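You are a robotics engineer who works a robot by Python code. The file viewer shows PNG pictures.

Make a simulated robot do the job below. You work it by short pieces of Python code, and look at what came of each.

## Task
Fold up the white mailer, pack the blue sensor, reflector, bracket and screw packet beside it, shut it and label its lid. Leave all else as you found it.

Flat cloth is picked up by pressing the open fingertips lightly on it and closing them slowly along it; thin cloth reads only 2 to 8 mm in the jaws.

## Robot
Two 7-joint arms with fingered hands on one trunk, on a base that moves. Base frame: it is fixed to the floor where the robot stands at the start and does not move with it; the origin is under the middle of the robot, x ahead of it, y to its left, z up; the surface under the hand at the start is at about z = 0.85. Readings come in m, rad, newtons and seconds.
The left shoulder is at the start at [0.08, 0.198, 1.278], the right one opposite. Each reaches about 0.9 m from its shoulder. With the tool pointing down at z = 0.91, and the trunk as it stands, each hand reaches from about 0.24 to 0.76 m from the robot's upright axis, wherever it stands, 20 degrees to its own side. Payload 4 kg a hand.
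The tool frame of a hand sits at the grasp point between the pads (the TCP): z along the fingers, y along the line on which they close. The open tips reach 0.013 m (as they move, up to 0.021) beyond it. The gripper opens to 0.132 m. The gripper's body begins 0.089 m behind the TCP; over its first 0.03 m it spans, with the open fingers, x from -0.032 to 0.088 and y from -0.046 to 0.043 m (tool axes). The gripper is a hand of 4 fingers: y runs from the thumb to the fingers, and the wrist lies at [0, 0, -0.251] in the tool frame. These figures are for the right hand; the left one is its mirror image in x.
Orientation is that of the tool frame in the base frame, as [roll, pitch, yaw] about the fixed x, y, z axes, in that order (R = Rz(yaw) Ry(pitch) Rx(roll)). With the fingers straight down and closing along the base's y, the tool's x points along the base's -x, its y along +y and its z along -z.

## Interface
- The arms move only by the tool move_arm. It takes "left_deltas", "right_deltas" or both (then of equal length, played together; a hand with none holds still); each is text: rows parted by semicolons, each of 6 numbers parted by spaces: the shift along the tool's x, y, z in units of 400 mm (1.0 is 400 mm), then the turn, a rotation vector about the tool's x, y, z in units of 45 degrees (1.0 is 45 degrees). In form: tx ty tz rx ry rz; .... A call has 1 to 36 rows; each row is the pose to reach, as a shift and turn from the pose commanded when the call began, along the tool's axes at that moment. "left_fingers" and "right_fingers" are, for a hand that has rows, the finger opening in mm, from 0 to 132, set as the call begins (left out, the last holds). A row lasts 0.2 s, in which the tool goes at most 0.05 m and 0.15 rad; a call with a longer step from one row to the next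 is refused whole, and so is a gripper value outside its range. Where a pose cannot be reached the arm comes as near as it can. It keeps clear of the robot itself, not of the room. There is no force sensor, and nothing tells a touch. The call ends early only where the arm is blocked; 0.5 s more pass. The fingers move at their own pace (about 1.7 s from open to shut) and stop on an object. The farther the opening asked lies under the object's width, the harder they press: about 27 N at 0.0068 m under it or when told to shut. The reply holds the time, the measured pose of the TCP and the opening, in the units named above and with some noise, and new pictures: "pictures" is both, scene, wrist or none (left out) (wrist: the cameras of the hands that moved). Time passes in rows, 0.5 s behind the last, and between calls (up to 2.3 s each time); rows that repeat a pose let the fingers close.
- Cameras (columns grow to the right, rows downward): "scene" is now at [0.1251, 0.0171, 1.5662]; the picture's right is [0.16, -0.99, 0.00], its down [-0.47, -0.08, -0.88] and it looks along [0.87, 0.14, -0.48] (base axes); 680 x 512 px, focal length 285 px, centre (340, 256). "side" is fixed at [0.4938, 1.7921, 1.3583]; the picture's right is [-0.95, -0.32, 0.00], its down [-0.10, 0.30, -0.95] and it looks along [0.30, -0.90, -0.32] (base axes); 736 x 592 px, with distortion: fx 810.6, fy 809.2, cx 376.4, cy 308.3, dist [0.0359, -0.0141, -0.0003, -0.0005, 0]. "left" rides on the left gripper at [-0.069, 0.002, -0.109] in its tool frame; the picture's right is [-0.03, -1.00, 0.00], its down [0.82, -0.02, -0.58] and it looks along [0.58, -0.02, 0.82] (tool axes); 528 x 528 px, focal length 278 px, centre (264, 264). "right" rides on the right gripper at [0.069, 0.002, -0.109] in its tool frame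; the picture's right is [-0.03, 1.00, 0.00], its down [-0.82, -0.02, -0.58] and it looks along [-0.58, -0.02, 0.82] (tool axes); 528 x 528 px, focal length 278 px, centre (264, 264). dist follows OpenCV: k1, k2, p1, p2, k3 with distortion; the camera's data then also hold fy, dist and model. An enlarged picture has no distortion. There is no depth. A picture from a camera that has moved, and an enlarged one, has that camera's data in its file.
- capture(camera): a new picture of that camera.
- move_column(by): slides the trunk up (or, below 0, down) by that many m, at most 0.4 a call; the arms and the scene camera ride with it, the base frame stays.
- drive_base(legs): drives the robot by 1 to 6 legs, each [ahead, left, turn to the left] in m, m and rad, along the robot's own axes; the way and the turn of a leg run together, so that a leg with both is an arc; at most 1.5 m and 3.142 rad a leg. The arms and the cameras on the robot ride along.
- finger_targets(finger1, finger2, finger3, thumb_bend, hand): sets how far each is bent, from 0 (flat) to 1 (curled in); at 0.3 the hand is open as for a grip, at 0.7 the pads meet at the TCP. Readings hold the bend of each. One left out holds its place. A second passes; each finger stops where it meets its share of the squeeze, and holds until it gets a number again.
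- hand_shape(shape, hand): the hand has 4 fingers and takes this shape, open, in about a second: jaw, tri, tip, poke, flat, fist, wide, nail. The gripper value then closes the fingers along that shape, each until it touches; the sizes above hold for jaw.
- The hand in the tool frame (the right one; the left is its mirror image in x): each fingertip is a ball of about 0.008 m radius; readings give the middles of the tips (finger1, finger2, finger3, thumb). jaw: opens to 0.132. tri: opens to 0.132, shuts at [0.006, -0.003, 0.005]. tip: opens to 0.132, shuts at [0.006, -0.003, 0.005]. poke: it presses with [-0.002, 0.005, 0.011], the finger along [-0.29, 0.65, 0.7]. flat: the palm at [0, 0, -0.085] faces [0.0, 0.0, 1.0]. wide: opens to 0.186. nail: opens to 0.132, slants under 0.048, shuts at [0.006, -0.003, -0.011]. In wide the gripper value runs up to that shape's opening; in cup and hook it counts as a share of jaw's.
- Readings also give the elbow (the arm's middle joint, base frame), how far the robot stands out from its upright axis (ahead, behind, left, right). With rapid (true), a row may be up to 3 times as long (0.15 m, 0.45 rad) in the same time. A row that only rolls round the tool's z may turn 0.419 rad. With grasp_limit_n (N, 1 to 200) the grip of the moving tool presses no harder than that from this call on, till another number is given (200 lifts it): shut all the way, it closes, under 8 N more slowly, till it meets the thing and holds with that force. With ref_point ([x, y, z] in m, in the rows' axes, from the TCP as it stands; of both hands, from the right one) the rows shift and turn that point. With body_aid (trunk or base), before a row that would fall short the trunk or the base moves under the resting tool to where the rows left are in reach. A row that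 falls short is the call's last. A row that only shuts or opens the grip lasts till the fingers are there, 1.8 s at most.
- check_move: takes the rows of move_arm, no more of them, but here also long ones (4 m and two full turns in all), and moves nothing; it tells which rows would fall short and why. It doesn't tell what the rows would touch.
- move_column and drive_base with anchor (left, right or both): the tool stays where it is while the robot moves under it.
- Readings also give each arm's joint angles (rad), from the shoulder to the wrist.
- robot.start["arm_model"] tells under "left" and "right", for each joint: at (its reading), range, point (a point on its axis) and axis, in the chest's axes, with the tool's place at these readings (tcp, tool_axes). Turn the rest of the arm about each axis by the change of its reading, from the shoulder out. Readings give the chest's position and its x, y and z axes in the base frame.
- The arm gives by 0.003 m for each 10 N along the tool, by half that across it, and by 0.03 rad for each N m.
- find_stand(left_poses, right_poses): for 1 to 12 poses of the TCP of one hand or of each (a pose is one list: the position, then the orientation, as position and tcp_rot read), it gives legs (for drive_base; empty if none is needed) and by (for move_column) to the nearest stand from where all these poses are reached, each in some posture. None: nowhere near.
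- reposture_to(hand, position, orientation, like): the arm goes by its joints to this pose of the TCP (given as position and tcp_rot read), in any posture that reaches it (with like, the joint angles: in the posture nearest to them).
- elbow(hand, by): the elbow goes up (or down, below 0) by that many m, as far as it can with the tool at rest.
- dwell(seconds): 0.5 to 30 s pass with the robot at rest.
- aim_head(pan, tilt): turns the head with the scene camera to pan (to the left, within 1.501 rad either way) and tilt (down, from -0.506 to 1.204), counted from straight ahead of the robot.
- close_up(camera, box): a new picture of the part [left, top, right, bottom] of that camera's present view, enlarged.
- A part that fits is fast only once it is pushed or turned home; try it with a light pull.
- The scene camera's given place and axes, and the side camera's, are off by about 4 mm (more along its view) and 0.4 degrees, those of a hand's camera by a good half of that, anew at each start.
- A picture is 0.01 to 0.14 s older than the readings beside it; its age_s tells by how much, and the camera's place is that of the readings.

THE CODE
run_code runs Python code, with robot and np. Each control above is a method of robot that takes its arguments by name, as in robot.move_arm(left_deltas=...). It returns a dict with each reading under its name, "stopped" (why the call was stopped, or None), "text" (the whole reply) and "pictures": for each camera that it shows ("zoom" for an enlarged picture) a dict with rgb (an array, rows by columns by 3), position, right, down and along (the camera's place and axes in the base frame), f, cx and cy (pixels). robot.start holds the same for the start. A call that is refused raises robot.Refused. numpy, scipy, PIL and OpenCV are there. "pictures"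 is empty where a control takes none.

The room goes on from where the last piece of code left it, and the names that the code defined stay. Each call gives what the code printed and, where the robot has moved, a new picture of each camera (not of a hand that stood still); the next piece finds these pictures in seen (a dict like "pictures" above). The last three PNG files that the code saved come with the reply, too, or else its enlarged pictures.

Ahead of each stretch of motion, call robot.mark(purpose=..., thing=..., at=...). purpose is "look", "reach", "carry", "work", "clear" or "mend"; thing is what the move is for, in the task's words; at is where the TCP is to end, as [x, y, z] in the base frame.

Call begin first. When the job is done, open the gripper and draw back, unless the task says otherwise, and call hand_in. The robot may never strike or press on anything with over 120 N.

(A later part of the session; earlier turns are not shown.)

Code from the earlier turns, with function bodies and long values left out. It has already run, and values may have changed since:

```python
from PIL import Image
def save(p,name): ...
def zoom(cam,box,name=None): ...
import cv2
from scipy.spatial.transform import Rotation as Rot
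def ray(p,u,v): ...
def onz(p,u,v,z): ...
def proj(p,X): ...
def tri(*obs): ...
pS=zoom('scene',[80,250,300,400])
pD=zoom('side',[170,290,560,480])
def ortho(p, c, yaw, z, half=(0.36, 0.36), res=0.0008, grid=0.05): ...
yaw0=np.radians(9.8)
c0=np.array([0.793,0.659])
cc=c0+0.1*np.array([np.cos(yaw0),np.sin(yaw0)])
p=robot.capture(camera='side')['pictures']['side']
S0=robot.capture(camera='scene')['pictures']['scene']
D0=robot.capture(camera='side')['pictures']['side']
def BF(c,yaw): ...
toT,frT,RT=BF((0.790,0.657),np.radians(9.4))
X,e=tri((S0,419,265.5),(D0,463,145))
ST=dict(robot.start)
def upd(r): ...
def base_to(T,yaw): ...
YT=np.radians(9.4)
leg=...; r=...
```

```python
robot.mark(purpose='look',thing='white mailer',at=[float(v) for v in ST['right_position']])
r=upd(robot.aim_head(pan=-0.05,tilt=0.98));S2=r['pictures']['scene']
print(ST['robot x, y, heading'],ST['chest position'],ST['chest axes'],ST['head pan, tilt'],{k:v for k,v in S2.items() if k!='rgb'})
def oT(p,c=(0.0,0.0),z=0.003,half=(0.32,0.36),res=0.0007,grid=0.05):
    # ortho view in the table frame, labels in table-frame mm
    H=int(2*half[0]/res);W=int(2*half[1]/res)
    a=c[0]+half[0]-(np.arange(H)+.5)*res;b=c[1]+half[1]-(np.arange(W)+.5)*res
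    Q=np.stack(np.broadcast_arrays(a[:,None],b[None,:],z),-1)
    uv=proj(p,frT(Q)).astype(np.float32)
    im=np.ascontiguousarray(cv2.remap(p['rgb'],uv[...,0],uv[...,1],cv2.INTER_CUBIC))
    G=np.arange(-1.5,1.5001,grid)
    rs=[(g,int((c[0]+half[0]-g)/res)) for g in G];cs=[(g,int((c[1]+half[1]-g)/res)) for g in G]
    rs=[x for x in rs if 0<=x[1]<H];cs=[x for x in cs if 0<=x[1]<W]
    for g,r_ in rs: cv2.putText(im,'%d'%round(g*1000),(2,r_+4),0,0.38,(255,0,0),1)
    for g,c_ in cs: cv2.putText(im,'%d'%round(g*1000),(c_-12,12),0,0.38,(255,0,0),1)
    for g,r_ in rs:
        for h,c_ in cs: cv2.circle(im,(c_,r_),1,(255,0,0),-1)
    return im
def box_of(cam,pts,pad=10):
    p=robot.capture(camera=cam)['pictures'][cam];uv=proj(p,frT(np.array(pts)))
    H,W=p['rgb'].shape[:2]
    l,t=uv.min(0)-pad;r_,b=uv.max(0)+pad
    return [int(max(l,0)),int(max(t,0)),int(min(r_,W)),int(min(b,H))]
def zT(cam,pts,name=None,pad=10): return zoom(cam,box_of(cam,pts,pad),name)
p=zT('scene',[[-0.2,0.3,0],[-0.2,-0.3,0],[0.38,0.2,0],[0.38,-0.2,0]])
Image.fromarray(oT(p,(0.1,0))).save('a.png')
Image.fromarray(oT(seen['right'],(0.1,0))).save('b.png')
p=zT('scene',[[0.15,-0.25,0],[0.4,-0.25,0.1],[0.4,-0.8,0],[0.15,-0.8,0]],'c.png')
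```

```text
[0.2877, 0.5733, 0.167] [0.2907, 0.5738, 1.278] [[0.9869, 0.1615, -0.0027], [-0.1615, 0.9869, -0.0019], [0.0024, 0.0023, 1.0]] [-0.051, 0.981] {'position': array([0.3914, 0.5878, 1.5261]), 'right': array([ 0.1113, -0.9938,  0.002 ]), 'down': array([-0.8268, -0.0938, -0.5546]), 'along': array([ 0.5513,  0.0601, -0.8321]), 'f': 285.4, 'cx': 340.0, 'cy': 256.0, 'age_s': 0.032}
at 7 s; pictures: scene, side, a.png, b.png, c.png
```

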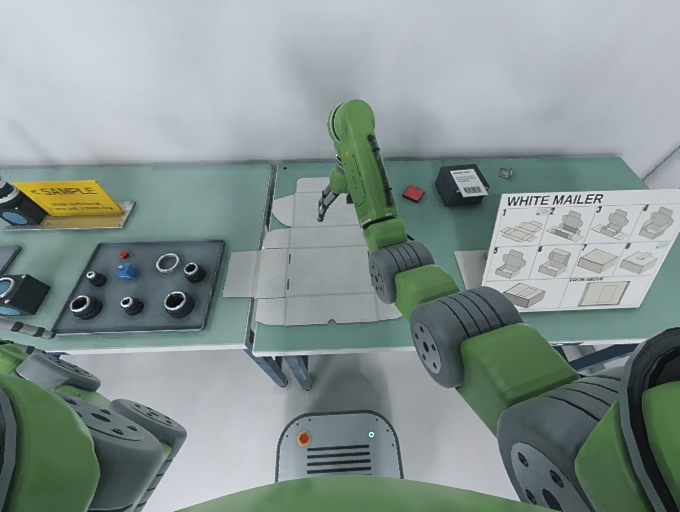

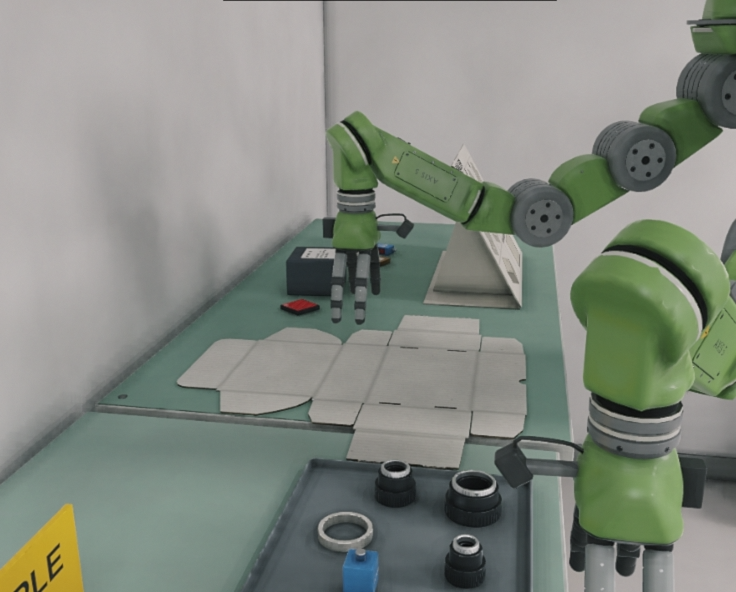

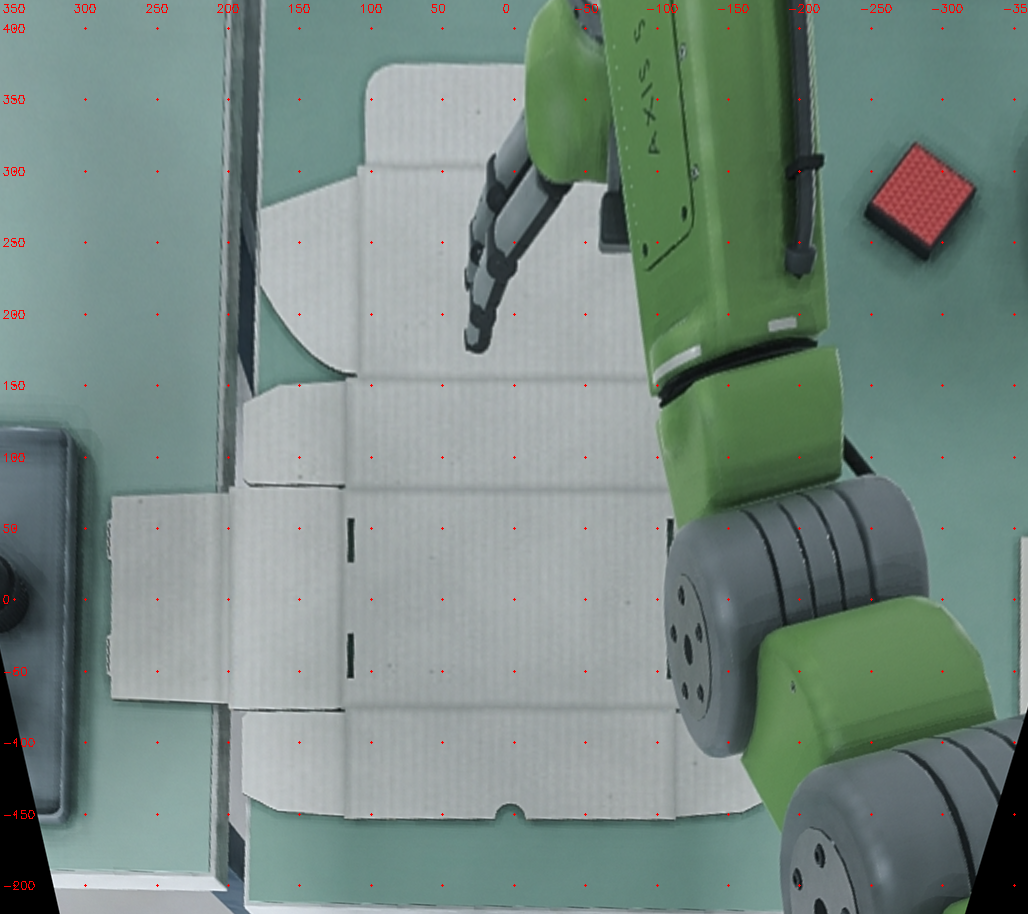

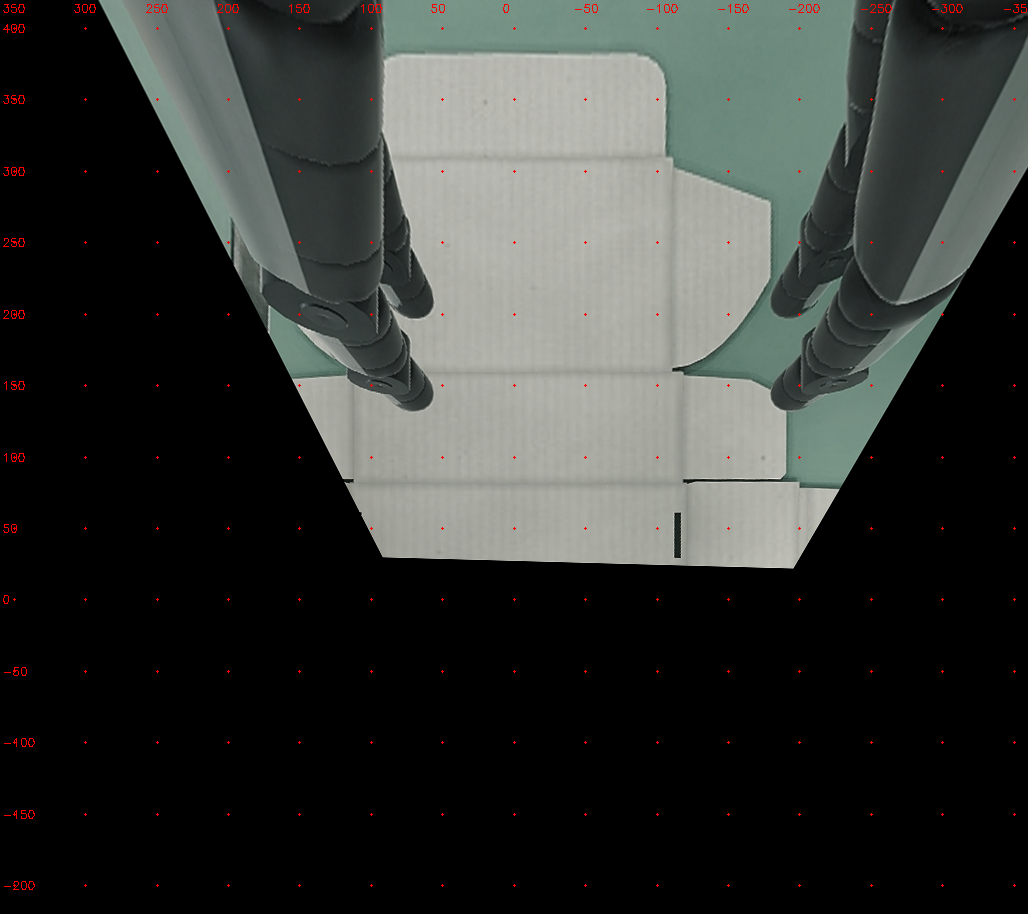

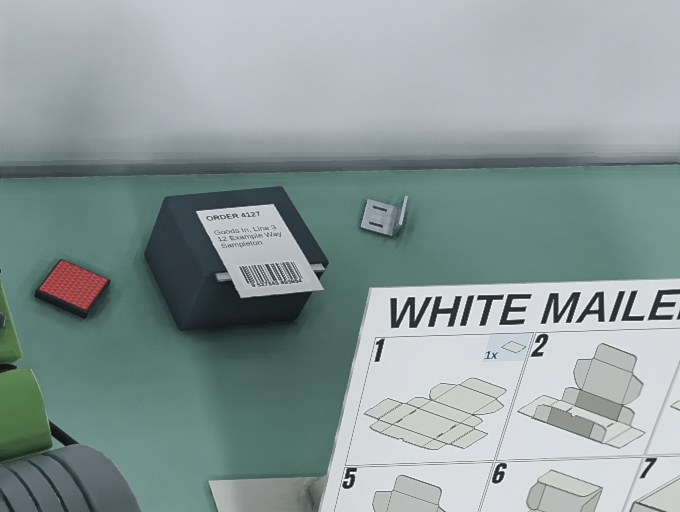

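```python
zoom('scene',[590,200,680,280],'a.png');zoom('scene',[560,270,650,315],'b.png')
from scipy.optimize import least_squares
AM=robot.start['arm_model']
def chain(h,q):
    m=AM[h];R=np.eye(3);t=np.zeros(3);P=[];A=[]
    for i in range(7):
        p=np.array(m['point'][i]);ax=np.array(m['axis'][i]);ax=ax/np.linalg.norm(ax)
        P.append(R@p+t);A.append(R@ax)
        Ri=cv2.Rodrigues(ax*(q[i]-m['at'][i]))[0]
        t=t+R@(p-Ri@p);R=R@Ri
    return R@np.array(m['tcp'])+t,R@np.array(m['tool_axes']).T,np.array(P),np.array(A)
def chest(st=None):
    st=st or ST
    return np.array(st['chest position']),np.array(st['chest axes']).T
def fkT(h,q,ch=None):
    c,C=ch or chest();p,R,P,A=chain(h,q)
    return toT(C@p+c),RT.T@C@R,toT(P@C.T+c)
def poseT(h,st=None):
    st=st or ST
    return toT(st[h+'_position']),RT.T@Rot.from_euler('xyz',st[h+'_tcp_rot']).as_matrix()
for h in('left','right'):
    p,R,P=fkT(h,ST[h+'_joint angles']);print(h,p,poseT(h)[0]);print(R,'\n',poseT(h)[1]);print(P,toT(ST[h+'_elbow']))
def ik(h,p,R,q0,ch=None,w=0.02,iters=60):
    c,C=ch or chest();pc=C.T@(frT(p)-c);Rc=C.T@RT@R
    lo,hi=np.array(AM[h]['range']).T;q=np.clip(np.array(q0,float),lo+.02,hi-.02)
    for it in range(iters):
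        p_,R_,P,A=chain(h,q)
        e=np.r_[pc-p_,0.25*Rot.from_matrix(Rc@R_.T).as_rotvec()]
        if np.linalg.norm(e)<2e-4:break
        J=np.vstack([np.cross(A,p_-P).T,0.25*A.T]);free=np.ones(7,bool)
        for k in range(3):
            Jf=J*free;dq=Jf.T@np.linalg.solve(Jf@Jf.T+(w**2)*np.eye(6),e)
            bad=((q+dq<lo+.02)&(q<lo+.03))|((q+dq>hi-.02)&(q>hi-.03))
            if not bad.any():break
            free&=~bad
        dq*=min(1,0.3/max(np.abs(dq).max(),1e-9));q=np.clip(q+dq,lo+.02,hi-.02)
    return q,float(np.linalg.norm(e))
def ori(z,y):
    z=np.array(z,float);z/=np.linalg.norm(z);y=np.array(y,float);y-=z*(y@z);y/=np.linalg.norm(y)
    return np.stack([np.cross(y,z),y,z],1)
```

```text
left [-0.2025  0.6513  0.1027] [-0.1995  0.6532  0.1006]
[[-1.      0.0018  0.    ]
 [ 0.0017  1.      0.0002]
 [-0.0001  0.0002 -1.    ]] 
 [[-1.      0.0025 -0.001 ]
 [ 0.0025  1.     -0.0016]
 [ 0.001  -0.0016 -1.    ]]
[[-0.4291  0.1945  0.5282]
 [-0.4291  0.1945  0.4281]
 [-0.4051  0.243   0.2691]
 [-0.3298  0.3949  0.2422]
 [-0.2839  0.4873  0.2563]
 [-0.2024  0.6512  0.354 ]
 [-0.2024  0.6512  0.284 ]] [-0.33    0.3958  0.2419]
right [ 0.1219 -0.0577  0.1034] [ 0.1244 -0.0547  0.102 ]
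[[-1.      0.0021  0.0006]
 [ 0.0021  1.      0.0008]
 [-0.0006  0.0008 -1.    ]] 
 [[-1.      0.0015 -0.001 ]
 [ 0.0015  1.     -0.0016]
 [ 0.001  -0.0016 -1.    ]]
[[-0.4299 -0.2006  0.5282]
 [-0.4299 -0.2006  0.4282]
 [-0.2987 -0.1666  0.3289]
 [-0.1551 -0.1295  0.2423]
 [-0.0553 -0.1037  0.2567]
 [ 0.1217 -0.0579  0.3547]
 [ 0.1218 -0.0578  0.2847]] [-0.1548 -0.1283  0.2434]
at 7 s; pictures: a.png, b.png
```

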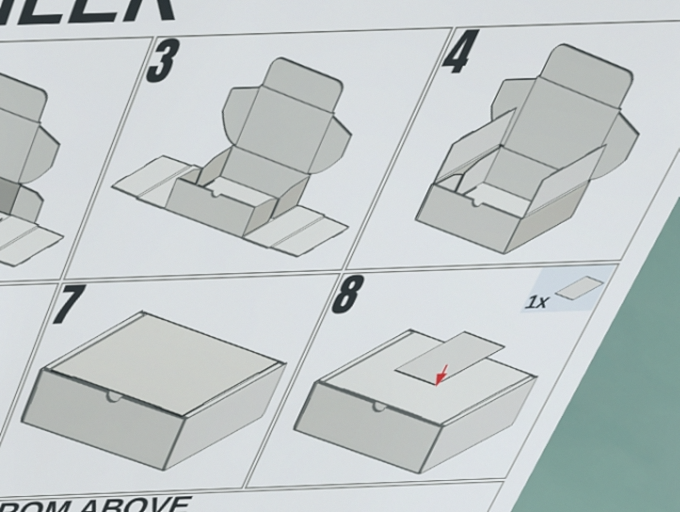

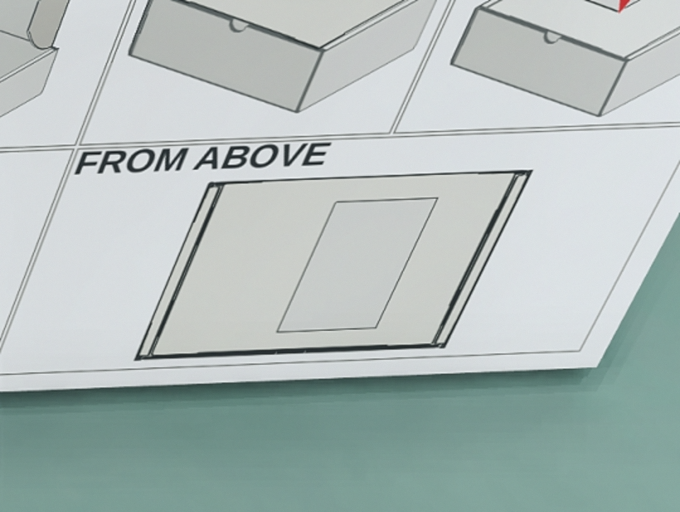

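```python
robot.mark(purpose='reach',thing='white mailer',at=[float(v) for v in frT([-0.15,0.05,0.05])])
r=upd(robot.hand_shape(shape='nail',hand='left'))
for k in('left_opening','left_shape','left_bend','left_fingertips'):print(k,ST[k])
zoom('side',[560,460,700,592],'a.png');zoom('left',[30,160,170,330],'b.png');zoom('side',[315,270,385,335],'c.png')
```

```text
left_opening 0.1319
left_shape nail
left_bend [0.3, 0.3, 0.3, 0.3]
left_fingertips [[-0.0176, 0.074, 0.0051], [0.0182, 0.0741, 0.0052], [0.0179, -0.0738, 0.0042], [-0.018, -0.0739, 0.0055]]
at 8 s; pictures: scene, side, a.png, b.png, c.png
```

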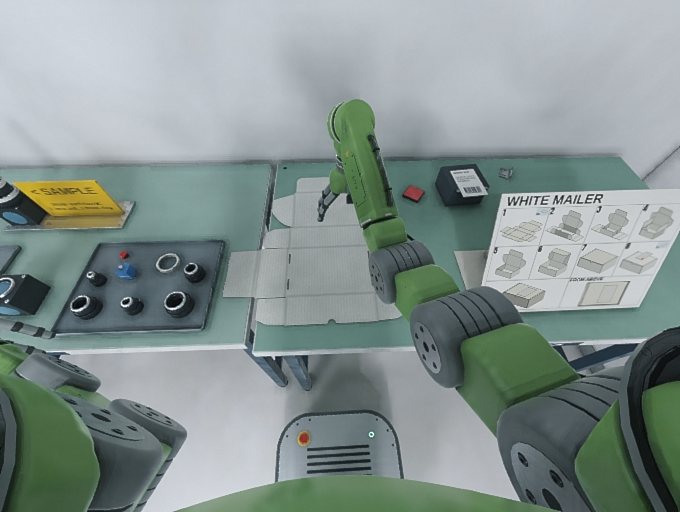

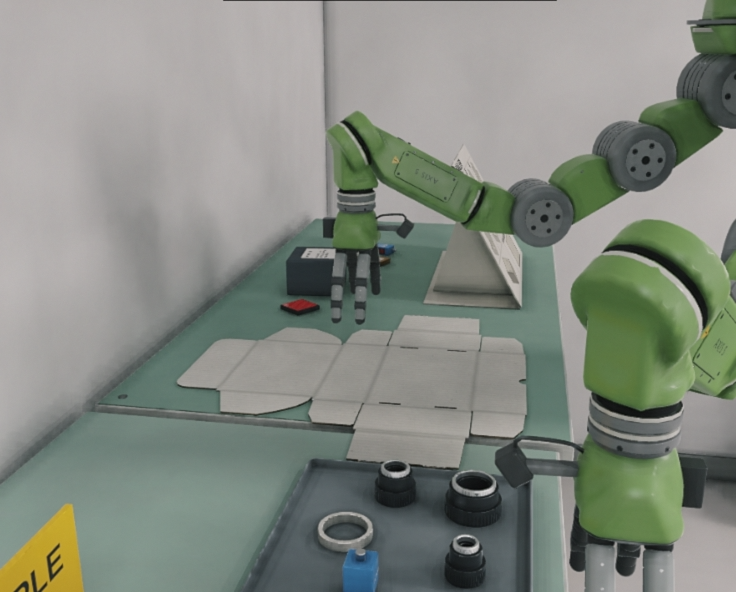

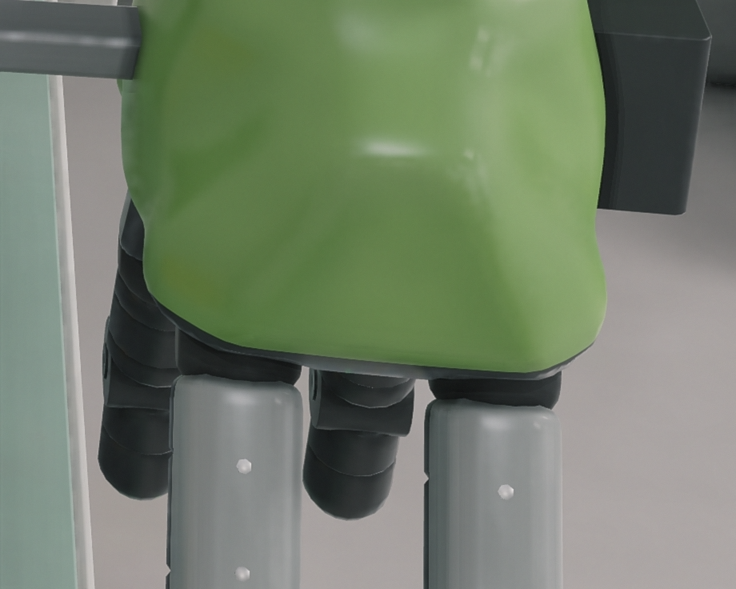

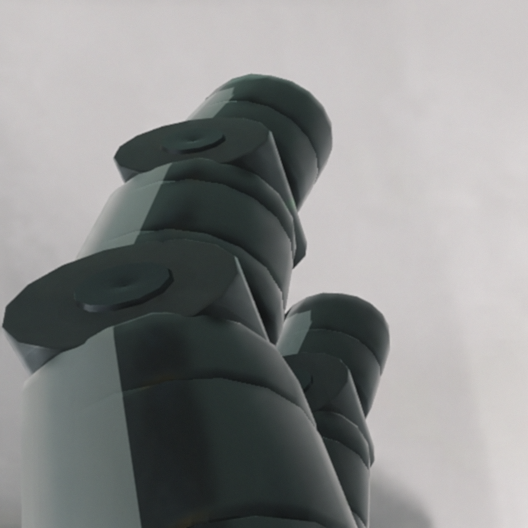

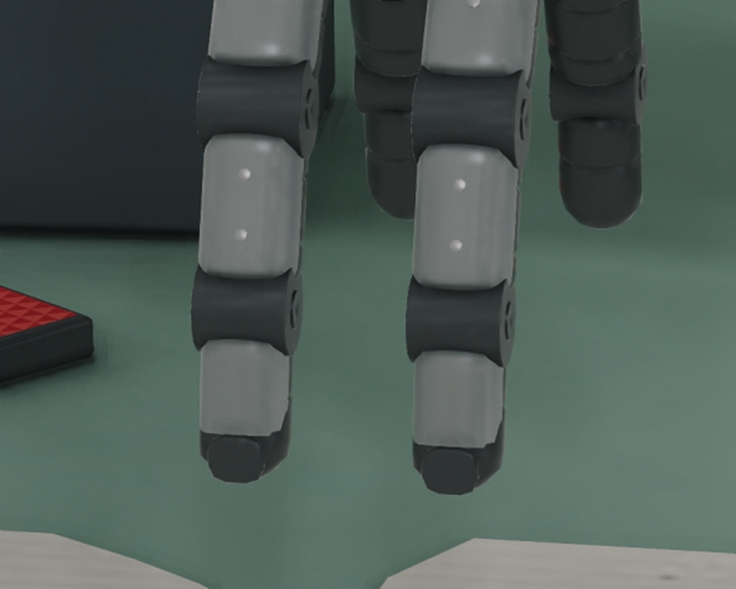

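```python
from scipy.spatial.transform import Slerp
from scipy.interpolate import PchipInterpolator
CMD={h:poseT(h) for h in('left','right')}
for h in CMD: CMD[h]=(CMD[h][0],CMD[h][1])
def dense(start,wps,ref=np.zeros(3),smooth=True,n=400):
    # wps: list of (point of ref, R, speed m/row); returns dense tcp poses and the row-time along them
    ref=np.array(ref,float)
    P=np.array([start[0]+start[1]@ref]+[np.array(w[0],float) for w in wps]);Rs=Rot.from_matrix([start[1]]+[w[1] for w in wps])
    ang=(Rs[1:]*Rs[:-1].inv()).magnitude();d=np.linalg.norm(np.diff(P,axis=0),axis=1)
    s=np.r_[0,np.cumsum(np.maximum(d+0.1*ang,1e-5))];u=np.unique(np.r_[np.linspace(0,s[-1],n),s])
    Pu=PchipInterpolator(s,P)(u) if smooth and len(s)>2 else np.stack([np.interp(u,s,P[:,k]) for k in range(3)],1)
    Ru=Slerp(s,Rs)(u);T=Pu-Ru.apply(ref)
    sp=np.array([w[2] if len(w)>2 else 0.045 for w in wps])[np.clip(np.searchsorted(s,u[1:])-1,0,len(wps)-1)]
    dt=np.maximum.reduce([np.linalg.norm(np.diff(Pu,axis=0),axis=1)/sp,np.linalg.norm(np.diff(T,axis=0),axis=1)/0.046,(Ru[1:]*Ru[:-1].inv()).magnitude()/0.138])+1e-9
    return T,Ru,np.r_[0,np.cumsum(dt)]
def path(h,wps,ref=np.zeros(3),smooth=True,start=None,N=None):
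    T,Ru,t=dense(start or CMD[h],wps,ref,smooth)
    N=N or max(1,int(np.ceil(t[-1]-1e-6)));tt=np.linspace(0,t[-1],N+1)[1:]
    Tp=np.stack([np.interp(tt,t,T[:,k]) for k in range(3)],1);Rp=Slerp(t,Ru)(np.clip(tt,0,t[-1])).as_matrix()
    return list(zip(Tp,Rp))
def rows(h,ps,start=None):
    p0,R0=start or CMD[h]
    return '; '.join(' '.join('%.5f'%v for v in np.r_[R0.T@(p-p0)/0.4,Rot.from_matrix(R0.T@R).as_rotvec()/(np.pi/4)]) for p,R in ps)
def pad(L,R):
    n=max(len(L or []),len(R or []))
    return [None if x is None else list(x)+[x[-1]]*(n-len(x)) for x in(L,R)]
def chk(L=None,R=None):
    L,R=pad(L,R);kw={}
    n=len(L or R);idx=sorted(set(np.linspace(0,n-1,min(n,36)).round().astype(int)))
    if L:kw['left_deltas']=rows('left',[L[i] for i in idx])
    if R:kw['right_deltas']=rows('right',[R[i] for i in idx])
    t=robot.check_move(**kw)['text'];print(n,'rows:',t);return t
def tips(h):
    p,R=poseT(h);return np.array(ST[h+'_fingertips'])@R.T+p
def rep(h):
    p,R=poseT(h);c,Rc=CMD[h]
    print(h,'at',p,'err mm',(p-c)*1000,'rot err',Rot.from_matrix(R@Rc.T).as_rotvec(),'open',ST[h+'_opening'],'\n q',ST[h+'_joint angles'],'elbow',toT(ST[h+'_elbow']),'\n tips tool',ST[h+'_fingertips'],'\n tips T',np.round(tips(h)*1000,1).tolist())
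def go(L=None,R=None,lf=None,rf=None,pictures='none',quiet=False,**kw):
    L,R=pad(L,R);n=len(L or R);k=int(np.ceil(n/36));edges=np.linspace(0,n,k+1).round().astype(int)
    for i in range(k):
        a,b=edges[i],edges[i+1];kk=dict(kw)
        if L:kk['left_deltas']=rows('left',L[a:b])
        if R:kk['right_deltas']=rows('right',R[a:b])
        if i==0 and lf is not None:kk['left_fingers']=lf
        if i==0 and rf is not None:kk['right_fingers']=rf
        if pictures!='none':kk['pictures']=pictures
        r=upd(robot.move_arm(**kk))
        if L:CMD['left']=L[b-1]
        if R:CMD['right']=R[b-1]
        extra=[l for l in r['text'].split('\n') if l.split(':')[0] not in ST and l.strip()]
        extra+=[k_+': '+str(v) for k_,v in r.items() if k_ not in robot.start]
        if extra:print('TEXT',extra)
        if r['stopped']:print('STOPPED',r['stopped']);break
    if not quiet:
        if L:rep('left')
        if R:rep('right')
    return r
def mark(purpose,thing,T): robot.mark(purpose=purpose,thing=thing,at=[float(v) for v in frT(T)])
A_=np.array([1.,0,0]);B_=np.array([0,1.,0]);Z_=np.array([0,0,1.])
def rot(ax,deg):return Rot.from_rotvec(np.array(ax,float)/np.linalg.norm(ax)*np.radians(deg)).as_matrix()
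RD=ori(-Z_,B_);RL1=ori(-Z_,A_)
L=path('left',[((-0.2,0.28,0.10),rot(Z_,-60)@RD),((-0.15,0.07,0.04),RL1,0.04)])
R=path('right',[((0.02,-0.05,0.06),RD,0.02),((0.01,-0.05,0.032),RD,0.008)],N=len(L))
chk(L,R)
```

```text
14 rows: left hand would fall short: row 5, 6, 7, 8, 9, 10, 11, 12, 13, 14 (row 5: joint 3, 6 at its end (1 is at the shoulder); short by 0.034 m and 0.087 rad; another posture of the arm reaches the last pose; with body_aid the robot looks for a place from which the rows are in reach)
left fingertips at the last pose, as now bent (base frame): [[0.706, 0.695, 0.886], [0.7, 0.73, 0.886], [0.554, 0.706, 0.886], [0.56, 0.671, 0.886]]
right fingertips at the last pose, as now bent (base frame): [[0.776, 0.678, 0.878], [0.811, 0.683, 0.878], [0.835, 0.537, 0.878], [0.8, 0.532, 0.878]]
at 8 s; pictures: scene, side
```

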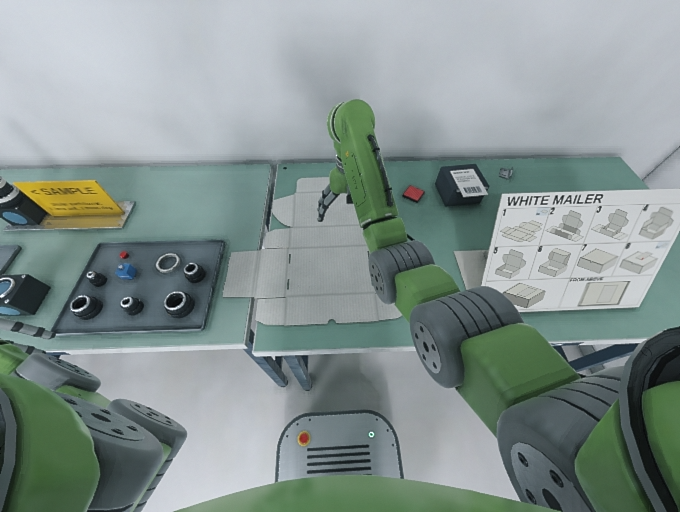

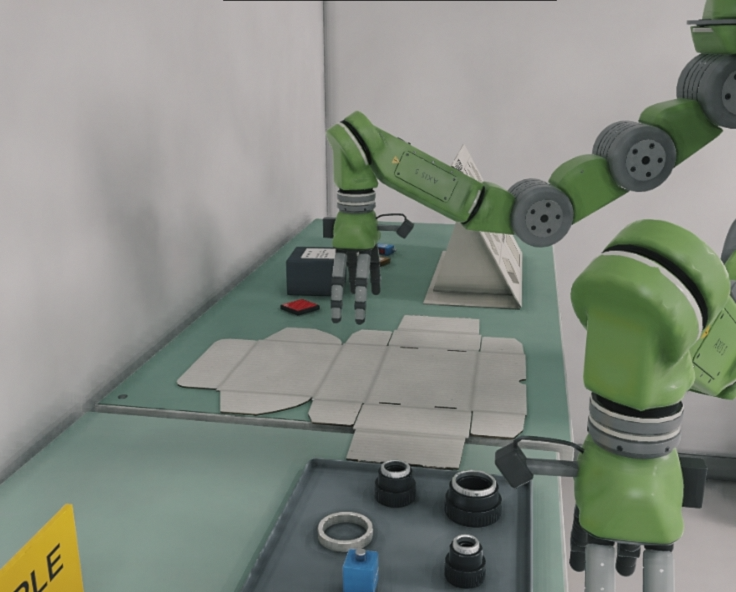

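```python
def planar_tab():
    h='right';lo,hi=np.array(AM[h]['range']).T
    out=[]
    q=np.array(AM[h]['at']);q[0]=0
    p,R,P,A=chain(h,[0,0,0,0,0,0,0]);S=P[1]
    l1=P[2]-P[1];l2=P[3]-P[2];W=p-0.251*R[:,2];l3=W-P[3];ax=A[4]
    f=lambda v:complex(v[0],v[2])
    return f(l1),f(l2),f(l3),f(ax),lo,hi,S
l1,l2,l3,ax5,LO,HI,S_=planar_tab();print(l1,l2,l3,ax5,S_)
def feas(h,p,z,dz=0.0,base=(0,0),m=0.04):
    # returns list of (phi,q2,q3,q4,wrist angle, elbow z) for tcp p (T frame), tool axis z
    c,C=chest();sh=toT(C@np.array(AM[h]['point'][1])+c)+np.array([base[0],base[1],dz])
    z=np.array(z,float);z/=np.linalg.norm(z);W=np.array(p)-0.251*z-sh
    r=np.hypot(W[0],W[1]);u=W[:2]/r;w=complex(r,W[2]);res=[]
    for s in np.arange(-0.5,4.2,0.02):
        e=w-l3*np.exp(1j*s);d=abs(e);cs=(d*d-abs(l1)**2-abs(l2)**2)/(2*abs(l1)*abs(l2))
        if abs(cs)>1:continue
        for sg in(1,-1):
            q3=sg*np.arccos(cs)-np.angle(l2/l1);q2=np.angle(e/(l1+l2*np.exp(1j*q3)));q4=s-q2-q3
            if not(LO[1]+m<q2<HI[1]-m and LO[2]+m<q3<HI[2]-m and LO[3]+m<q4<HI[3]-m):continue
            a5=ax5*np.exp(1j*s);a5=np.array([a5.real*u[0],a5.real*u[1],a5.imag])
            a5=a5*np.sign((a5@np.array([(l3*np.exp(1j*s)).real*u[0],(l3*np.exp(1j*s)).real*u[1],(l3*np.exp(1j*s)).imag])))
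            ang=np.degrees(np.arccos(np.clip(a5@z/np.linalg.norm(a5),-1,1)))
            if ang<117.5:res.append((s,q2,q3,q4,ang,sh[2]+e.imag))
    return np.array(res)
def tiltz(da,db): 
    v=np.array([np.tan(np.radians(da)),np.tan(np.radians(db)),-1]);return v/np.linalg.norm(v)
keys={'hold':('right',(0.01,-0.05,0.02),tiltz(0,0)),'holdlean':('right',(0.02,-0.05,0.02),tiltz(25,0)),
'front':('left',(-0.14,0.07,0.005),tiltz(0,0)),'front20':('left',(-0.14,0.07,0.005),tiltz(20,0)),'frontup':('left',(-0.04,0.07,0.08),tiltz(30,0)),
'lidflap':('left',(0.24,0.16,0.005),tiltz(0,-15)),'lidflap2':('left',(0.2,0.14,0.005),tiltz(25,-25)),'lidup':('left',(0.07,0.08,0.13),tiltz(0,-60)),
'wing':('left',(0,0.26,0.005),tiltz(0,-15)),'wingup':('left',(0,0.11,0.13),tiltz(0,-35)),'wingin':('left',(0,0.1,0.03),tiltz(0,20)),'high':('left',(0,0.1,0.2),tiltz(0,0)),
'refl':('right',(0.28,-0.28,0.01),tiltz(0,0)),'refl15':('right',(0.28,-0.28,0.01),tiltz(15,0))}
for k,(h,p,z) in keys.items():
    print(k.ljust(9),[ (lambda f:'--' if len(f)==0 else '%d(ez %.2f-%.2f)'%(len(f),f[:,5].min(),f[:,5].max()))(feas(h,p,z,dz)) for dz in(0,0.05,0.1,0.15)])
```

```text
(0.00039662451421378087-0.16798020089235732j) (0.03650046631286978-0.16781397786444424j) (-0.03519147677198388-0.3054611691051672j) (0.0026341925345871103-0.9999949258019768j) [ 0.0767 -0.1999 -0.    ]
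hold      ['22(ez 0.16-0.29)', '23(ez 0.19-0.32)', '22(ez 0.23-0.35)', '20(ez 0.28-0.39)']
holdlean  ['22(ez 0.11-0.23)', '22(ez 0.15-0.28)', '23(ez 0.20-0.33)', '24(ez 0.25-0.39)']
front     ['13(ez 0.15-0.22)', '21(ez 0.15-0.27)', '22(ez 0.19-0.32)', '24(ez 0.24-0.37)']
front20   ['19(ez 0.09-0.20)', '18(ez 0.15-0.25)', '18(ez 0.20-0.30)', '21(ez 0.25-0.37)']
frontup   ['24(ez 0.10-0.22)', '24(ez 0.14-0.27)', '22(ez 0.19-0.32)', '21(ez 0.24-0.37)']
lidflap   ['--', '--', '--', '--']
lidflap2  ['17(ez 0.18-0.28)', '15(ez 0.23-0.31)', '13(ez 0.28-0.35)', '15(ez 0.37-0.40)']
lidup     ['22(ez 0.17-0.29)', '20(ez 0.21-0.32)', '18(ez 0.26-0.35)', '14(ez 0.31-0.39)']
wing      ['20(ez 0.16-0.27)', '24(ez 0.18-0.32)', '21(ez 0.22-0.35)', '18(ez 0.27-0.37)']
wingup    ['8(ez 0.22-0.26)', '16(ez 0.22-0.31)', '25(ez 0.22-0.36)', '24(ez 0.27-0.41)']
wingin    ['16(ez 0.19-0.29)', '21(ez 0.19-0.32)', '21(ez 0.23-0.35)', '18(ez 0.28-0.38)']
high      ['--', '--', '6(ez 0.34-0.37)', '13(ez 0.34-0.42)']
refl      ['--', '--', '--', '--']
refl15    ['--', '--', '--', '--']
at 8 s; pictures: none, as the robot has not moved
```

```python
zoom('scene',[305,190,345,230],'a.png');zoom('side',[325,300,375,330],'b.png');zoom('right',[395,175,465,245],'c.png')
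```

```text
at 8 s; pictures: a.png, b.png, c.png
```

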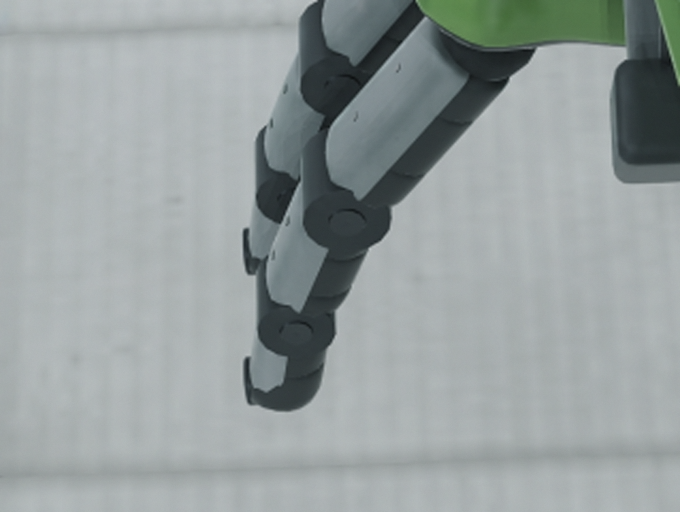

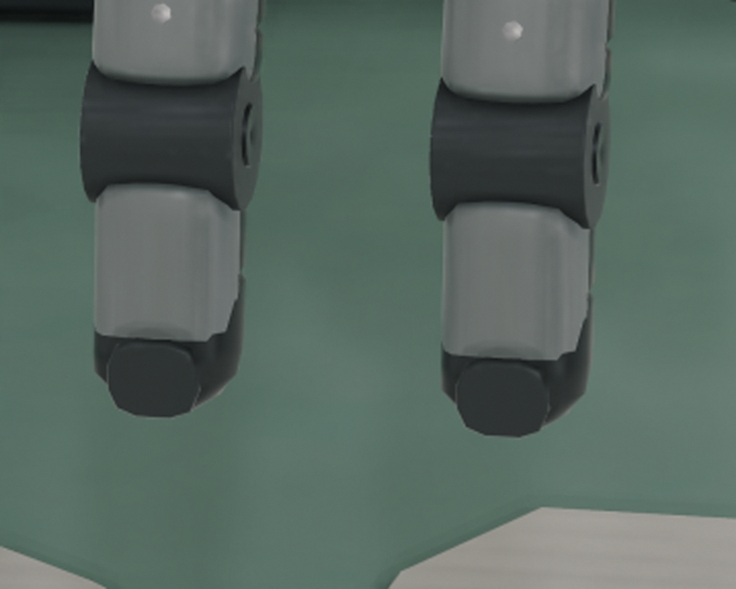

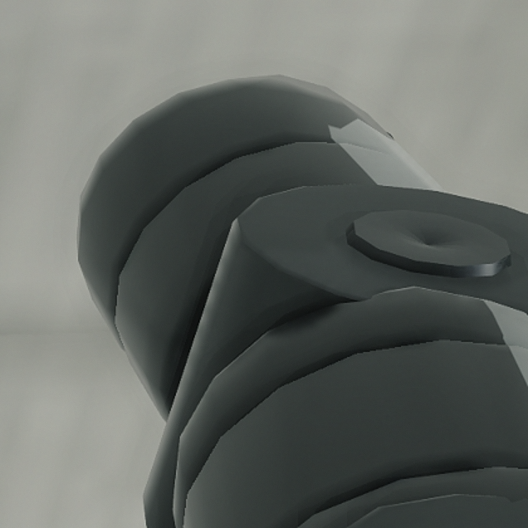

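```python
mark('reach','white mailer',(0.01,-0.05,0.03))
r=upd(robot.move_column(by=0.10));print(r['stopped'],ST['chest position'],ST['trunk travel left (down, up)'])
for h in CMD: CMD[h]=poseT(h);print(CMD[h])
RL1=rot(B_,-15)@ori(-Z_,A_);print(RL1)
L=path('left',[((-0.17,0.30,0.11),rot(Z_,-55)@RD),((-0.15,0.07,0.04),RL1,0.04)])
R=path('right',[((0.02,-0.05,0.07),RD,0.02),((0.01,-0.05,0.032),RD,0.008)],N=len(L))
chk(L,R)
```

```text
None [0.2911, 0.5739, 1.3735] [-0.788, 0.052]
(array([-0.1999,  0.6535,  0.2002]), array([[-1.    ,  0.0025, -0.001 ],
       [ 0.0025,  1.    , -0.0016],
       [ 0.001 , -0.0016, -1.    ]]))
(array([ 0.1238, -0.0544,  0.2017]), array([[-1.    ,  0.0015, -0.001 ],
       [ 0.0015,  1.    , -0.0016],
       [ 0.001 , -0.0016, -1.    ]]))
[[ 0.      0.9659  0.2588]
 [ 1.      0.      0.    ]
 [ 0.      0.2588 -0.9659]]
15 rows: every row is in reach
left fingertips at the last pose, as now bent (base frame): [[0.705, 0.694, 0.906], [0.699, 0.73, 0.906], [0.558, 0.707, 0.868], [0.564, 0.671, 0.868]]
right fingertips at the last pose, as now bent (base frame): [[0.776, 0.677, 0.879], [0.812, 0.683, 0.879], [0.836, 0.537, 0.878], [0.801, 0.531, 0.878]]
at 10 s; pictures: scene, right, left, side
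```

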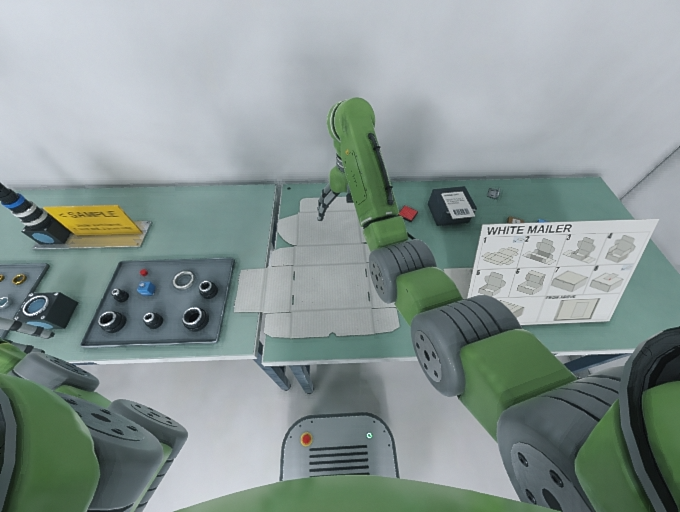

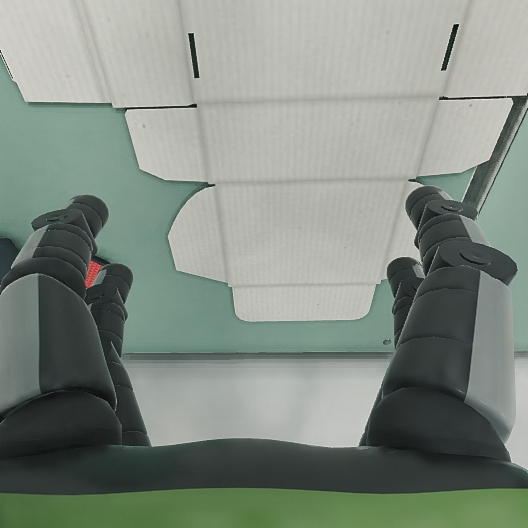

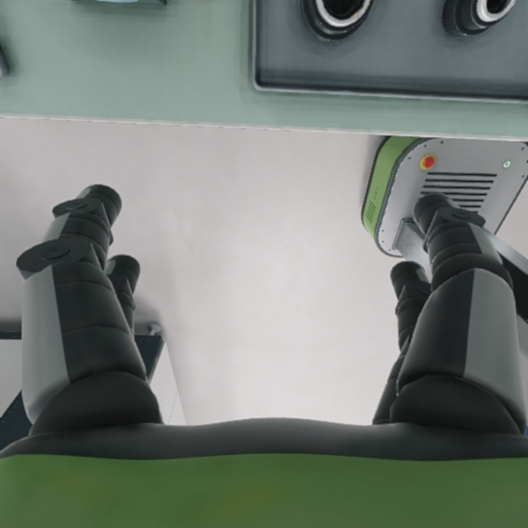

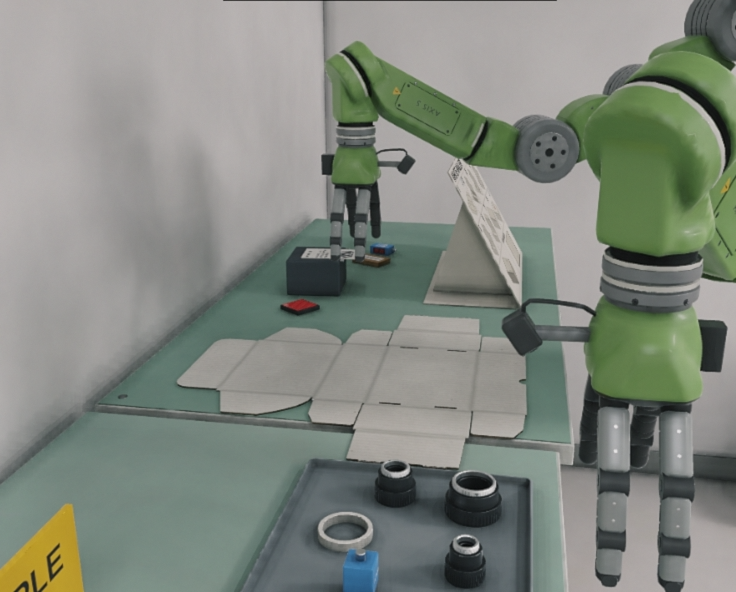

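```python
zoom('side',[590,540,700,592],'c.png')
mark('reach','white mailer',(-0.15,0.07,0.04))
r=go(L,R,lf=40,rf=90)
zT('side',[[-0.2,0.07,0],[-0.1,0.07,0.12]],'a.png');zT('scene',[[-0.2,0.2,0],[0.1,-0.2,0.1]],'b.png')
```

```text
TEXT ["left joints allow a turn about the tool's z of: [6.109, 0.0]", "right joints allow a turn about the tool's z of: [1.92, -4.189]"]
left at [-0.1514  0.0695  0.0422] err mm [-1.3885 -0.5417  2.2   ] rot err [0.004  0.0062 0.0062] open 0.0397 
 q [-0.532, -0.471, 0.421, 2.005, 2.258, 2.15, 2.897] elbow [-0.4721  0.2181  0.2031] 
 tips tool [[-0.0181, 0.0276, -0.0111], [0.0183, 0.0284, -0.0112], [0.0179, -0.0289, -0.0117], [-0.0172, -0.0281, -0.0111]] 
 tips T [[-127.4, 51.4, 59.8], [-126.9, 87.8, 60.3], [-182.4, 87.2, 46.3], [-181.3, 52.1, 45.8]]
right at [ 0.0084 -0.0546  0.0329] err mm [-1.6056 -4.6042  0.9   ] rot err [ 0.0006  0.001  -0.0015] open 0.0899 
 q [-0.325, 0.26, 0.265, 1.33, 2.262, 2.354, 1.018] elbow [-0.2801 -0.1478  0.2364] 
 tips tool [[0.0179, 0.0526, 0.0059], [-0.018, 0.0529, 0.0052], [-0.0171, -0.053, 0.0062], [0.0177, -0.0531, 0.0063]] 
 tips T [[-9.4, -2.0, 27.0], [26.5, -1.7, 27.7], [25.4, -107.6, 26.7], [-9.4, -107.7, 26.6]]
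at 14 s; pictures: scene, right, left, side, c.png, a.png, b.png
```

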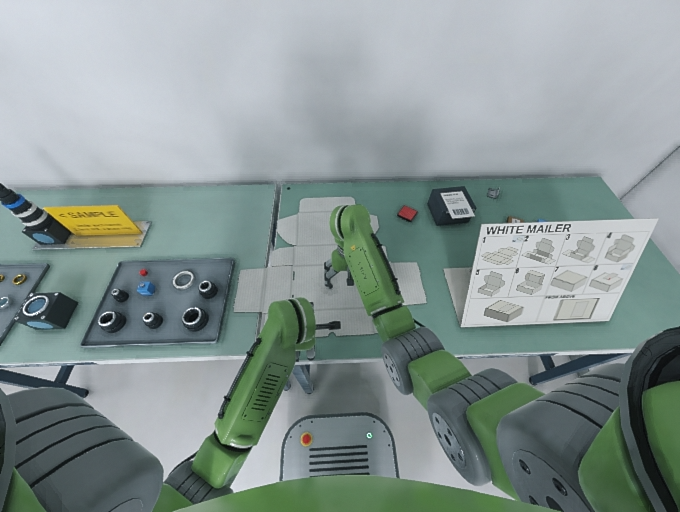

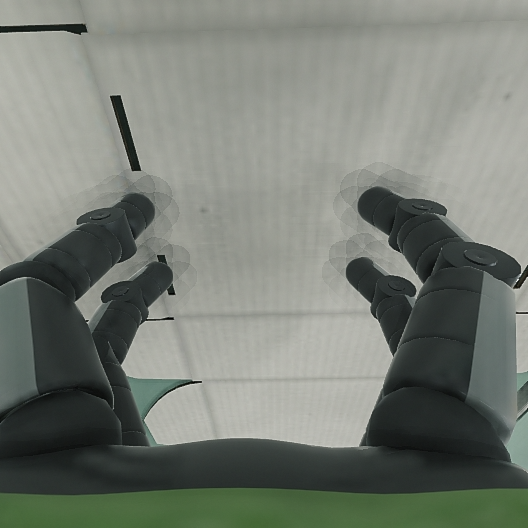

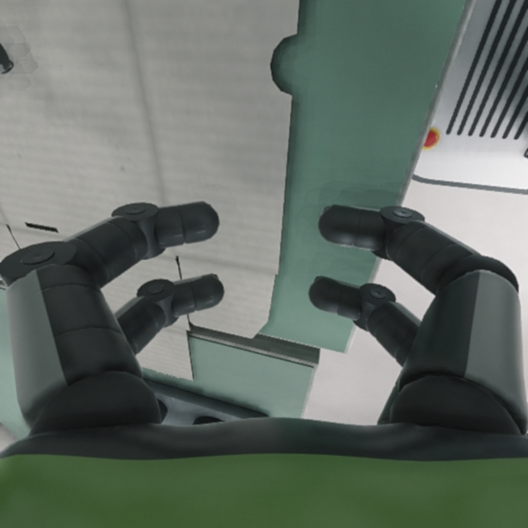

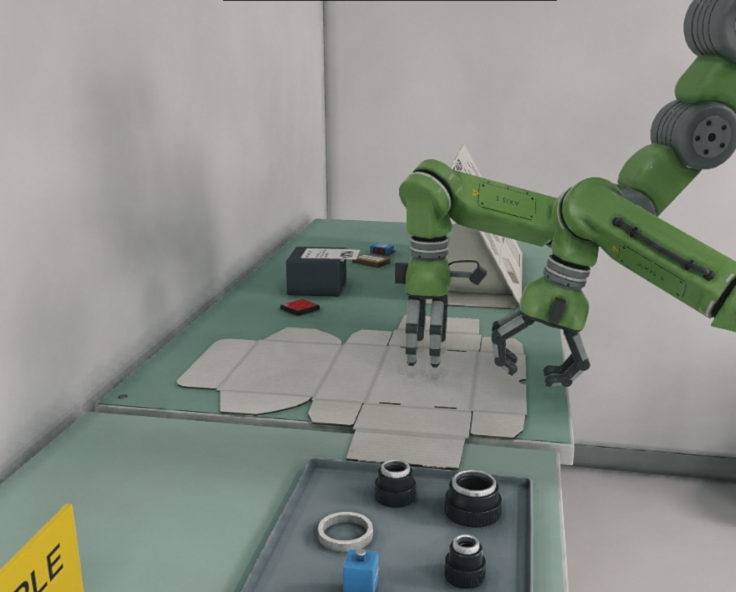

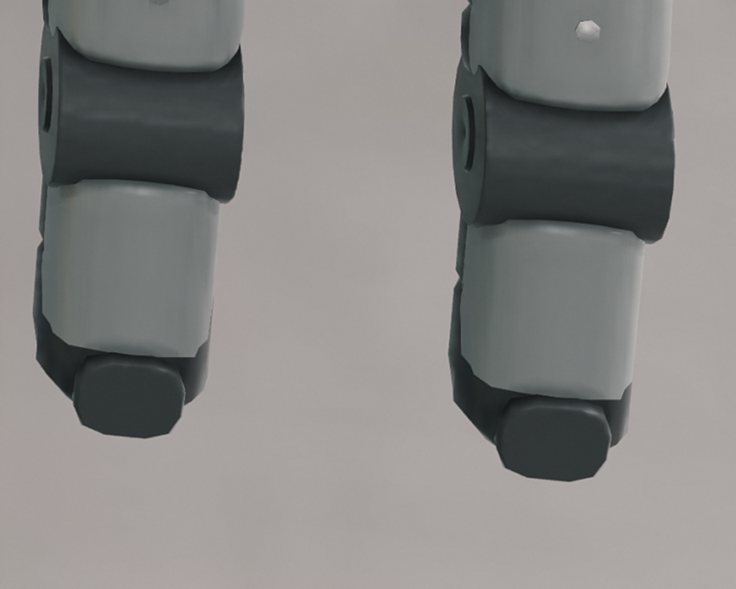

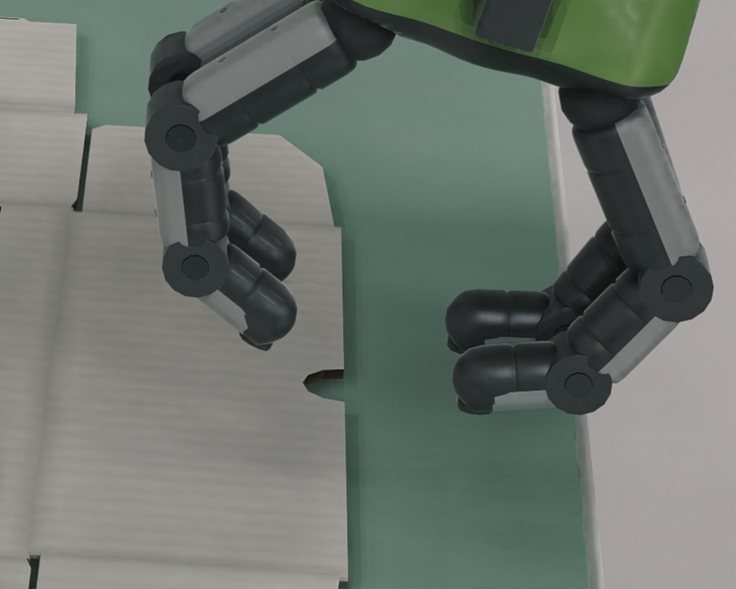

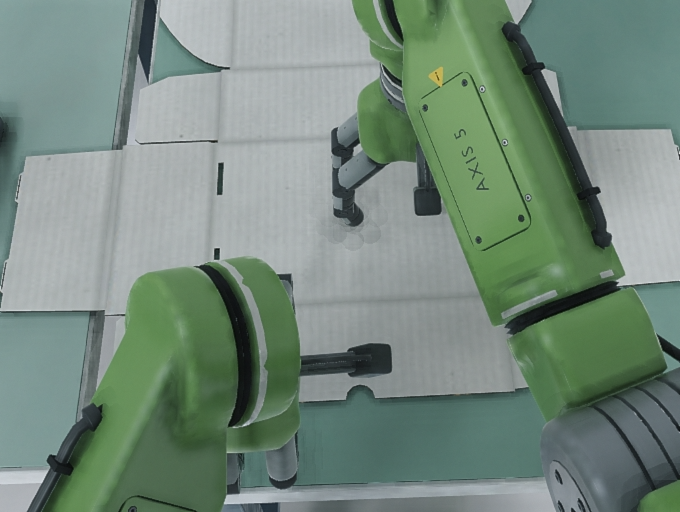

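```python
pl=robot.capture(camera='left')['pictures']['left'];pr=robot.capture(camera='right')['pictures']['right']
Image.fromarray(oT(pl,(-0.07,0.06),half=(0.16,0.16),res=0.0004,grid=0.02)).save('a.png')
Image.fromarray(oT(pr,(0.05,-0.02),half=(0.16,0.16),res=0.0004,grid=0.02)).save('b.png')
p=zT('scene',[[-0.2,0.2,0],[0.1,-0.2,0.0]])
Image.fromarray(oT(p,(-0.02,0.0),half=(0.16,0.16),res=0.0004,grid=0.02)).save('c.png')
print(robot.capture(camera='left').keys())
```

```text
dict_keys(['stopped', 'text', 'taken', 'pictures'])
at 14 s; pictures: a.png, b.png, c.png
```

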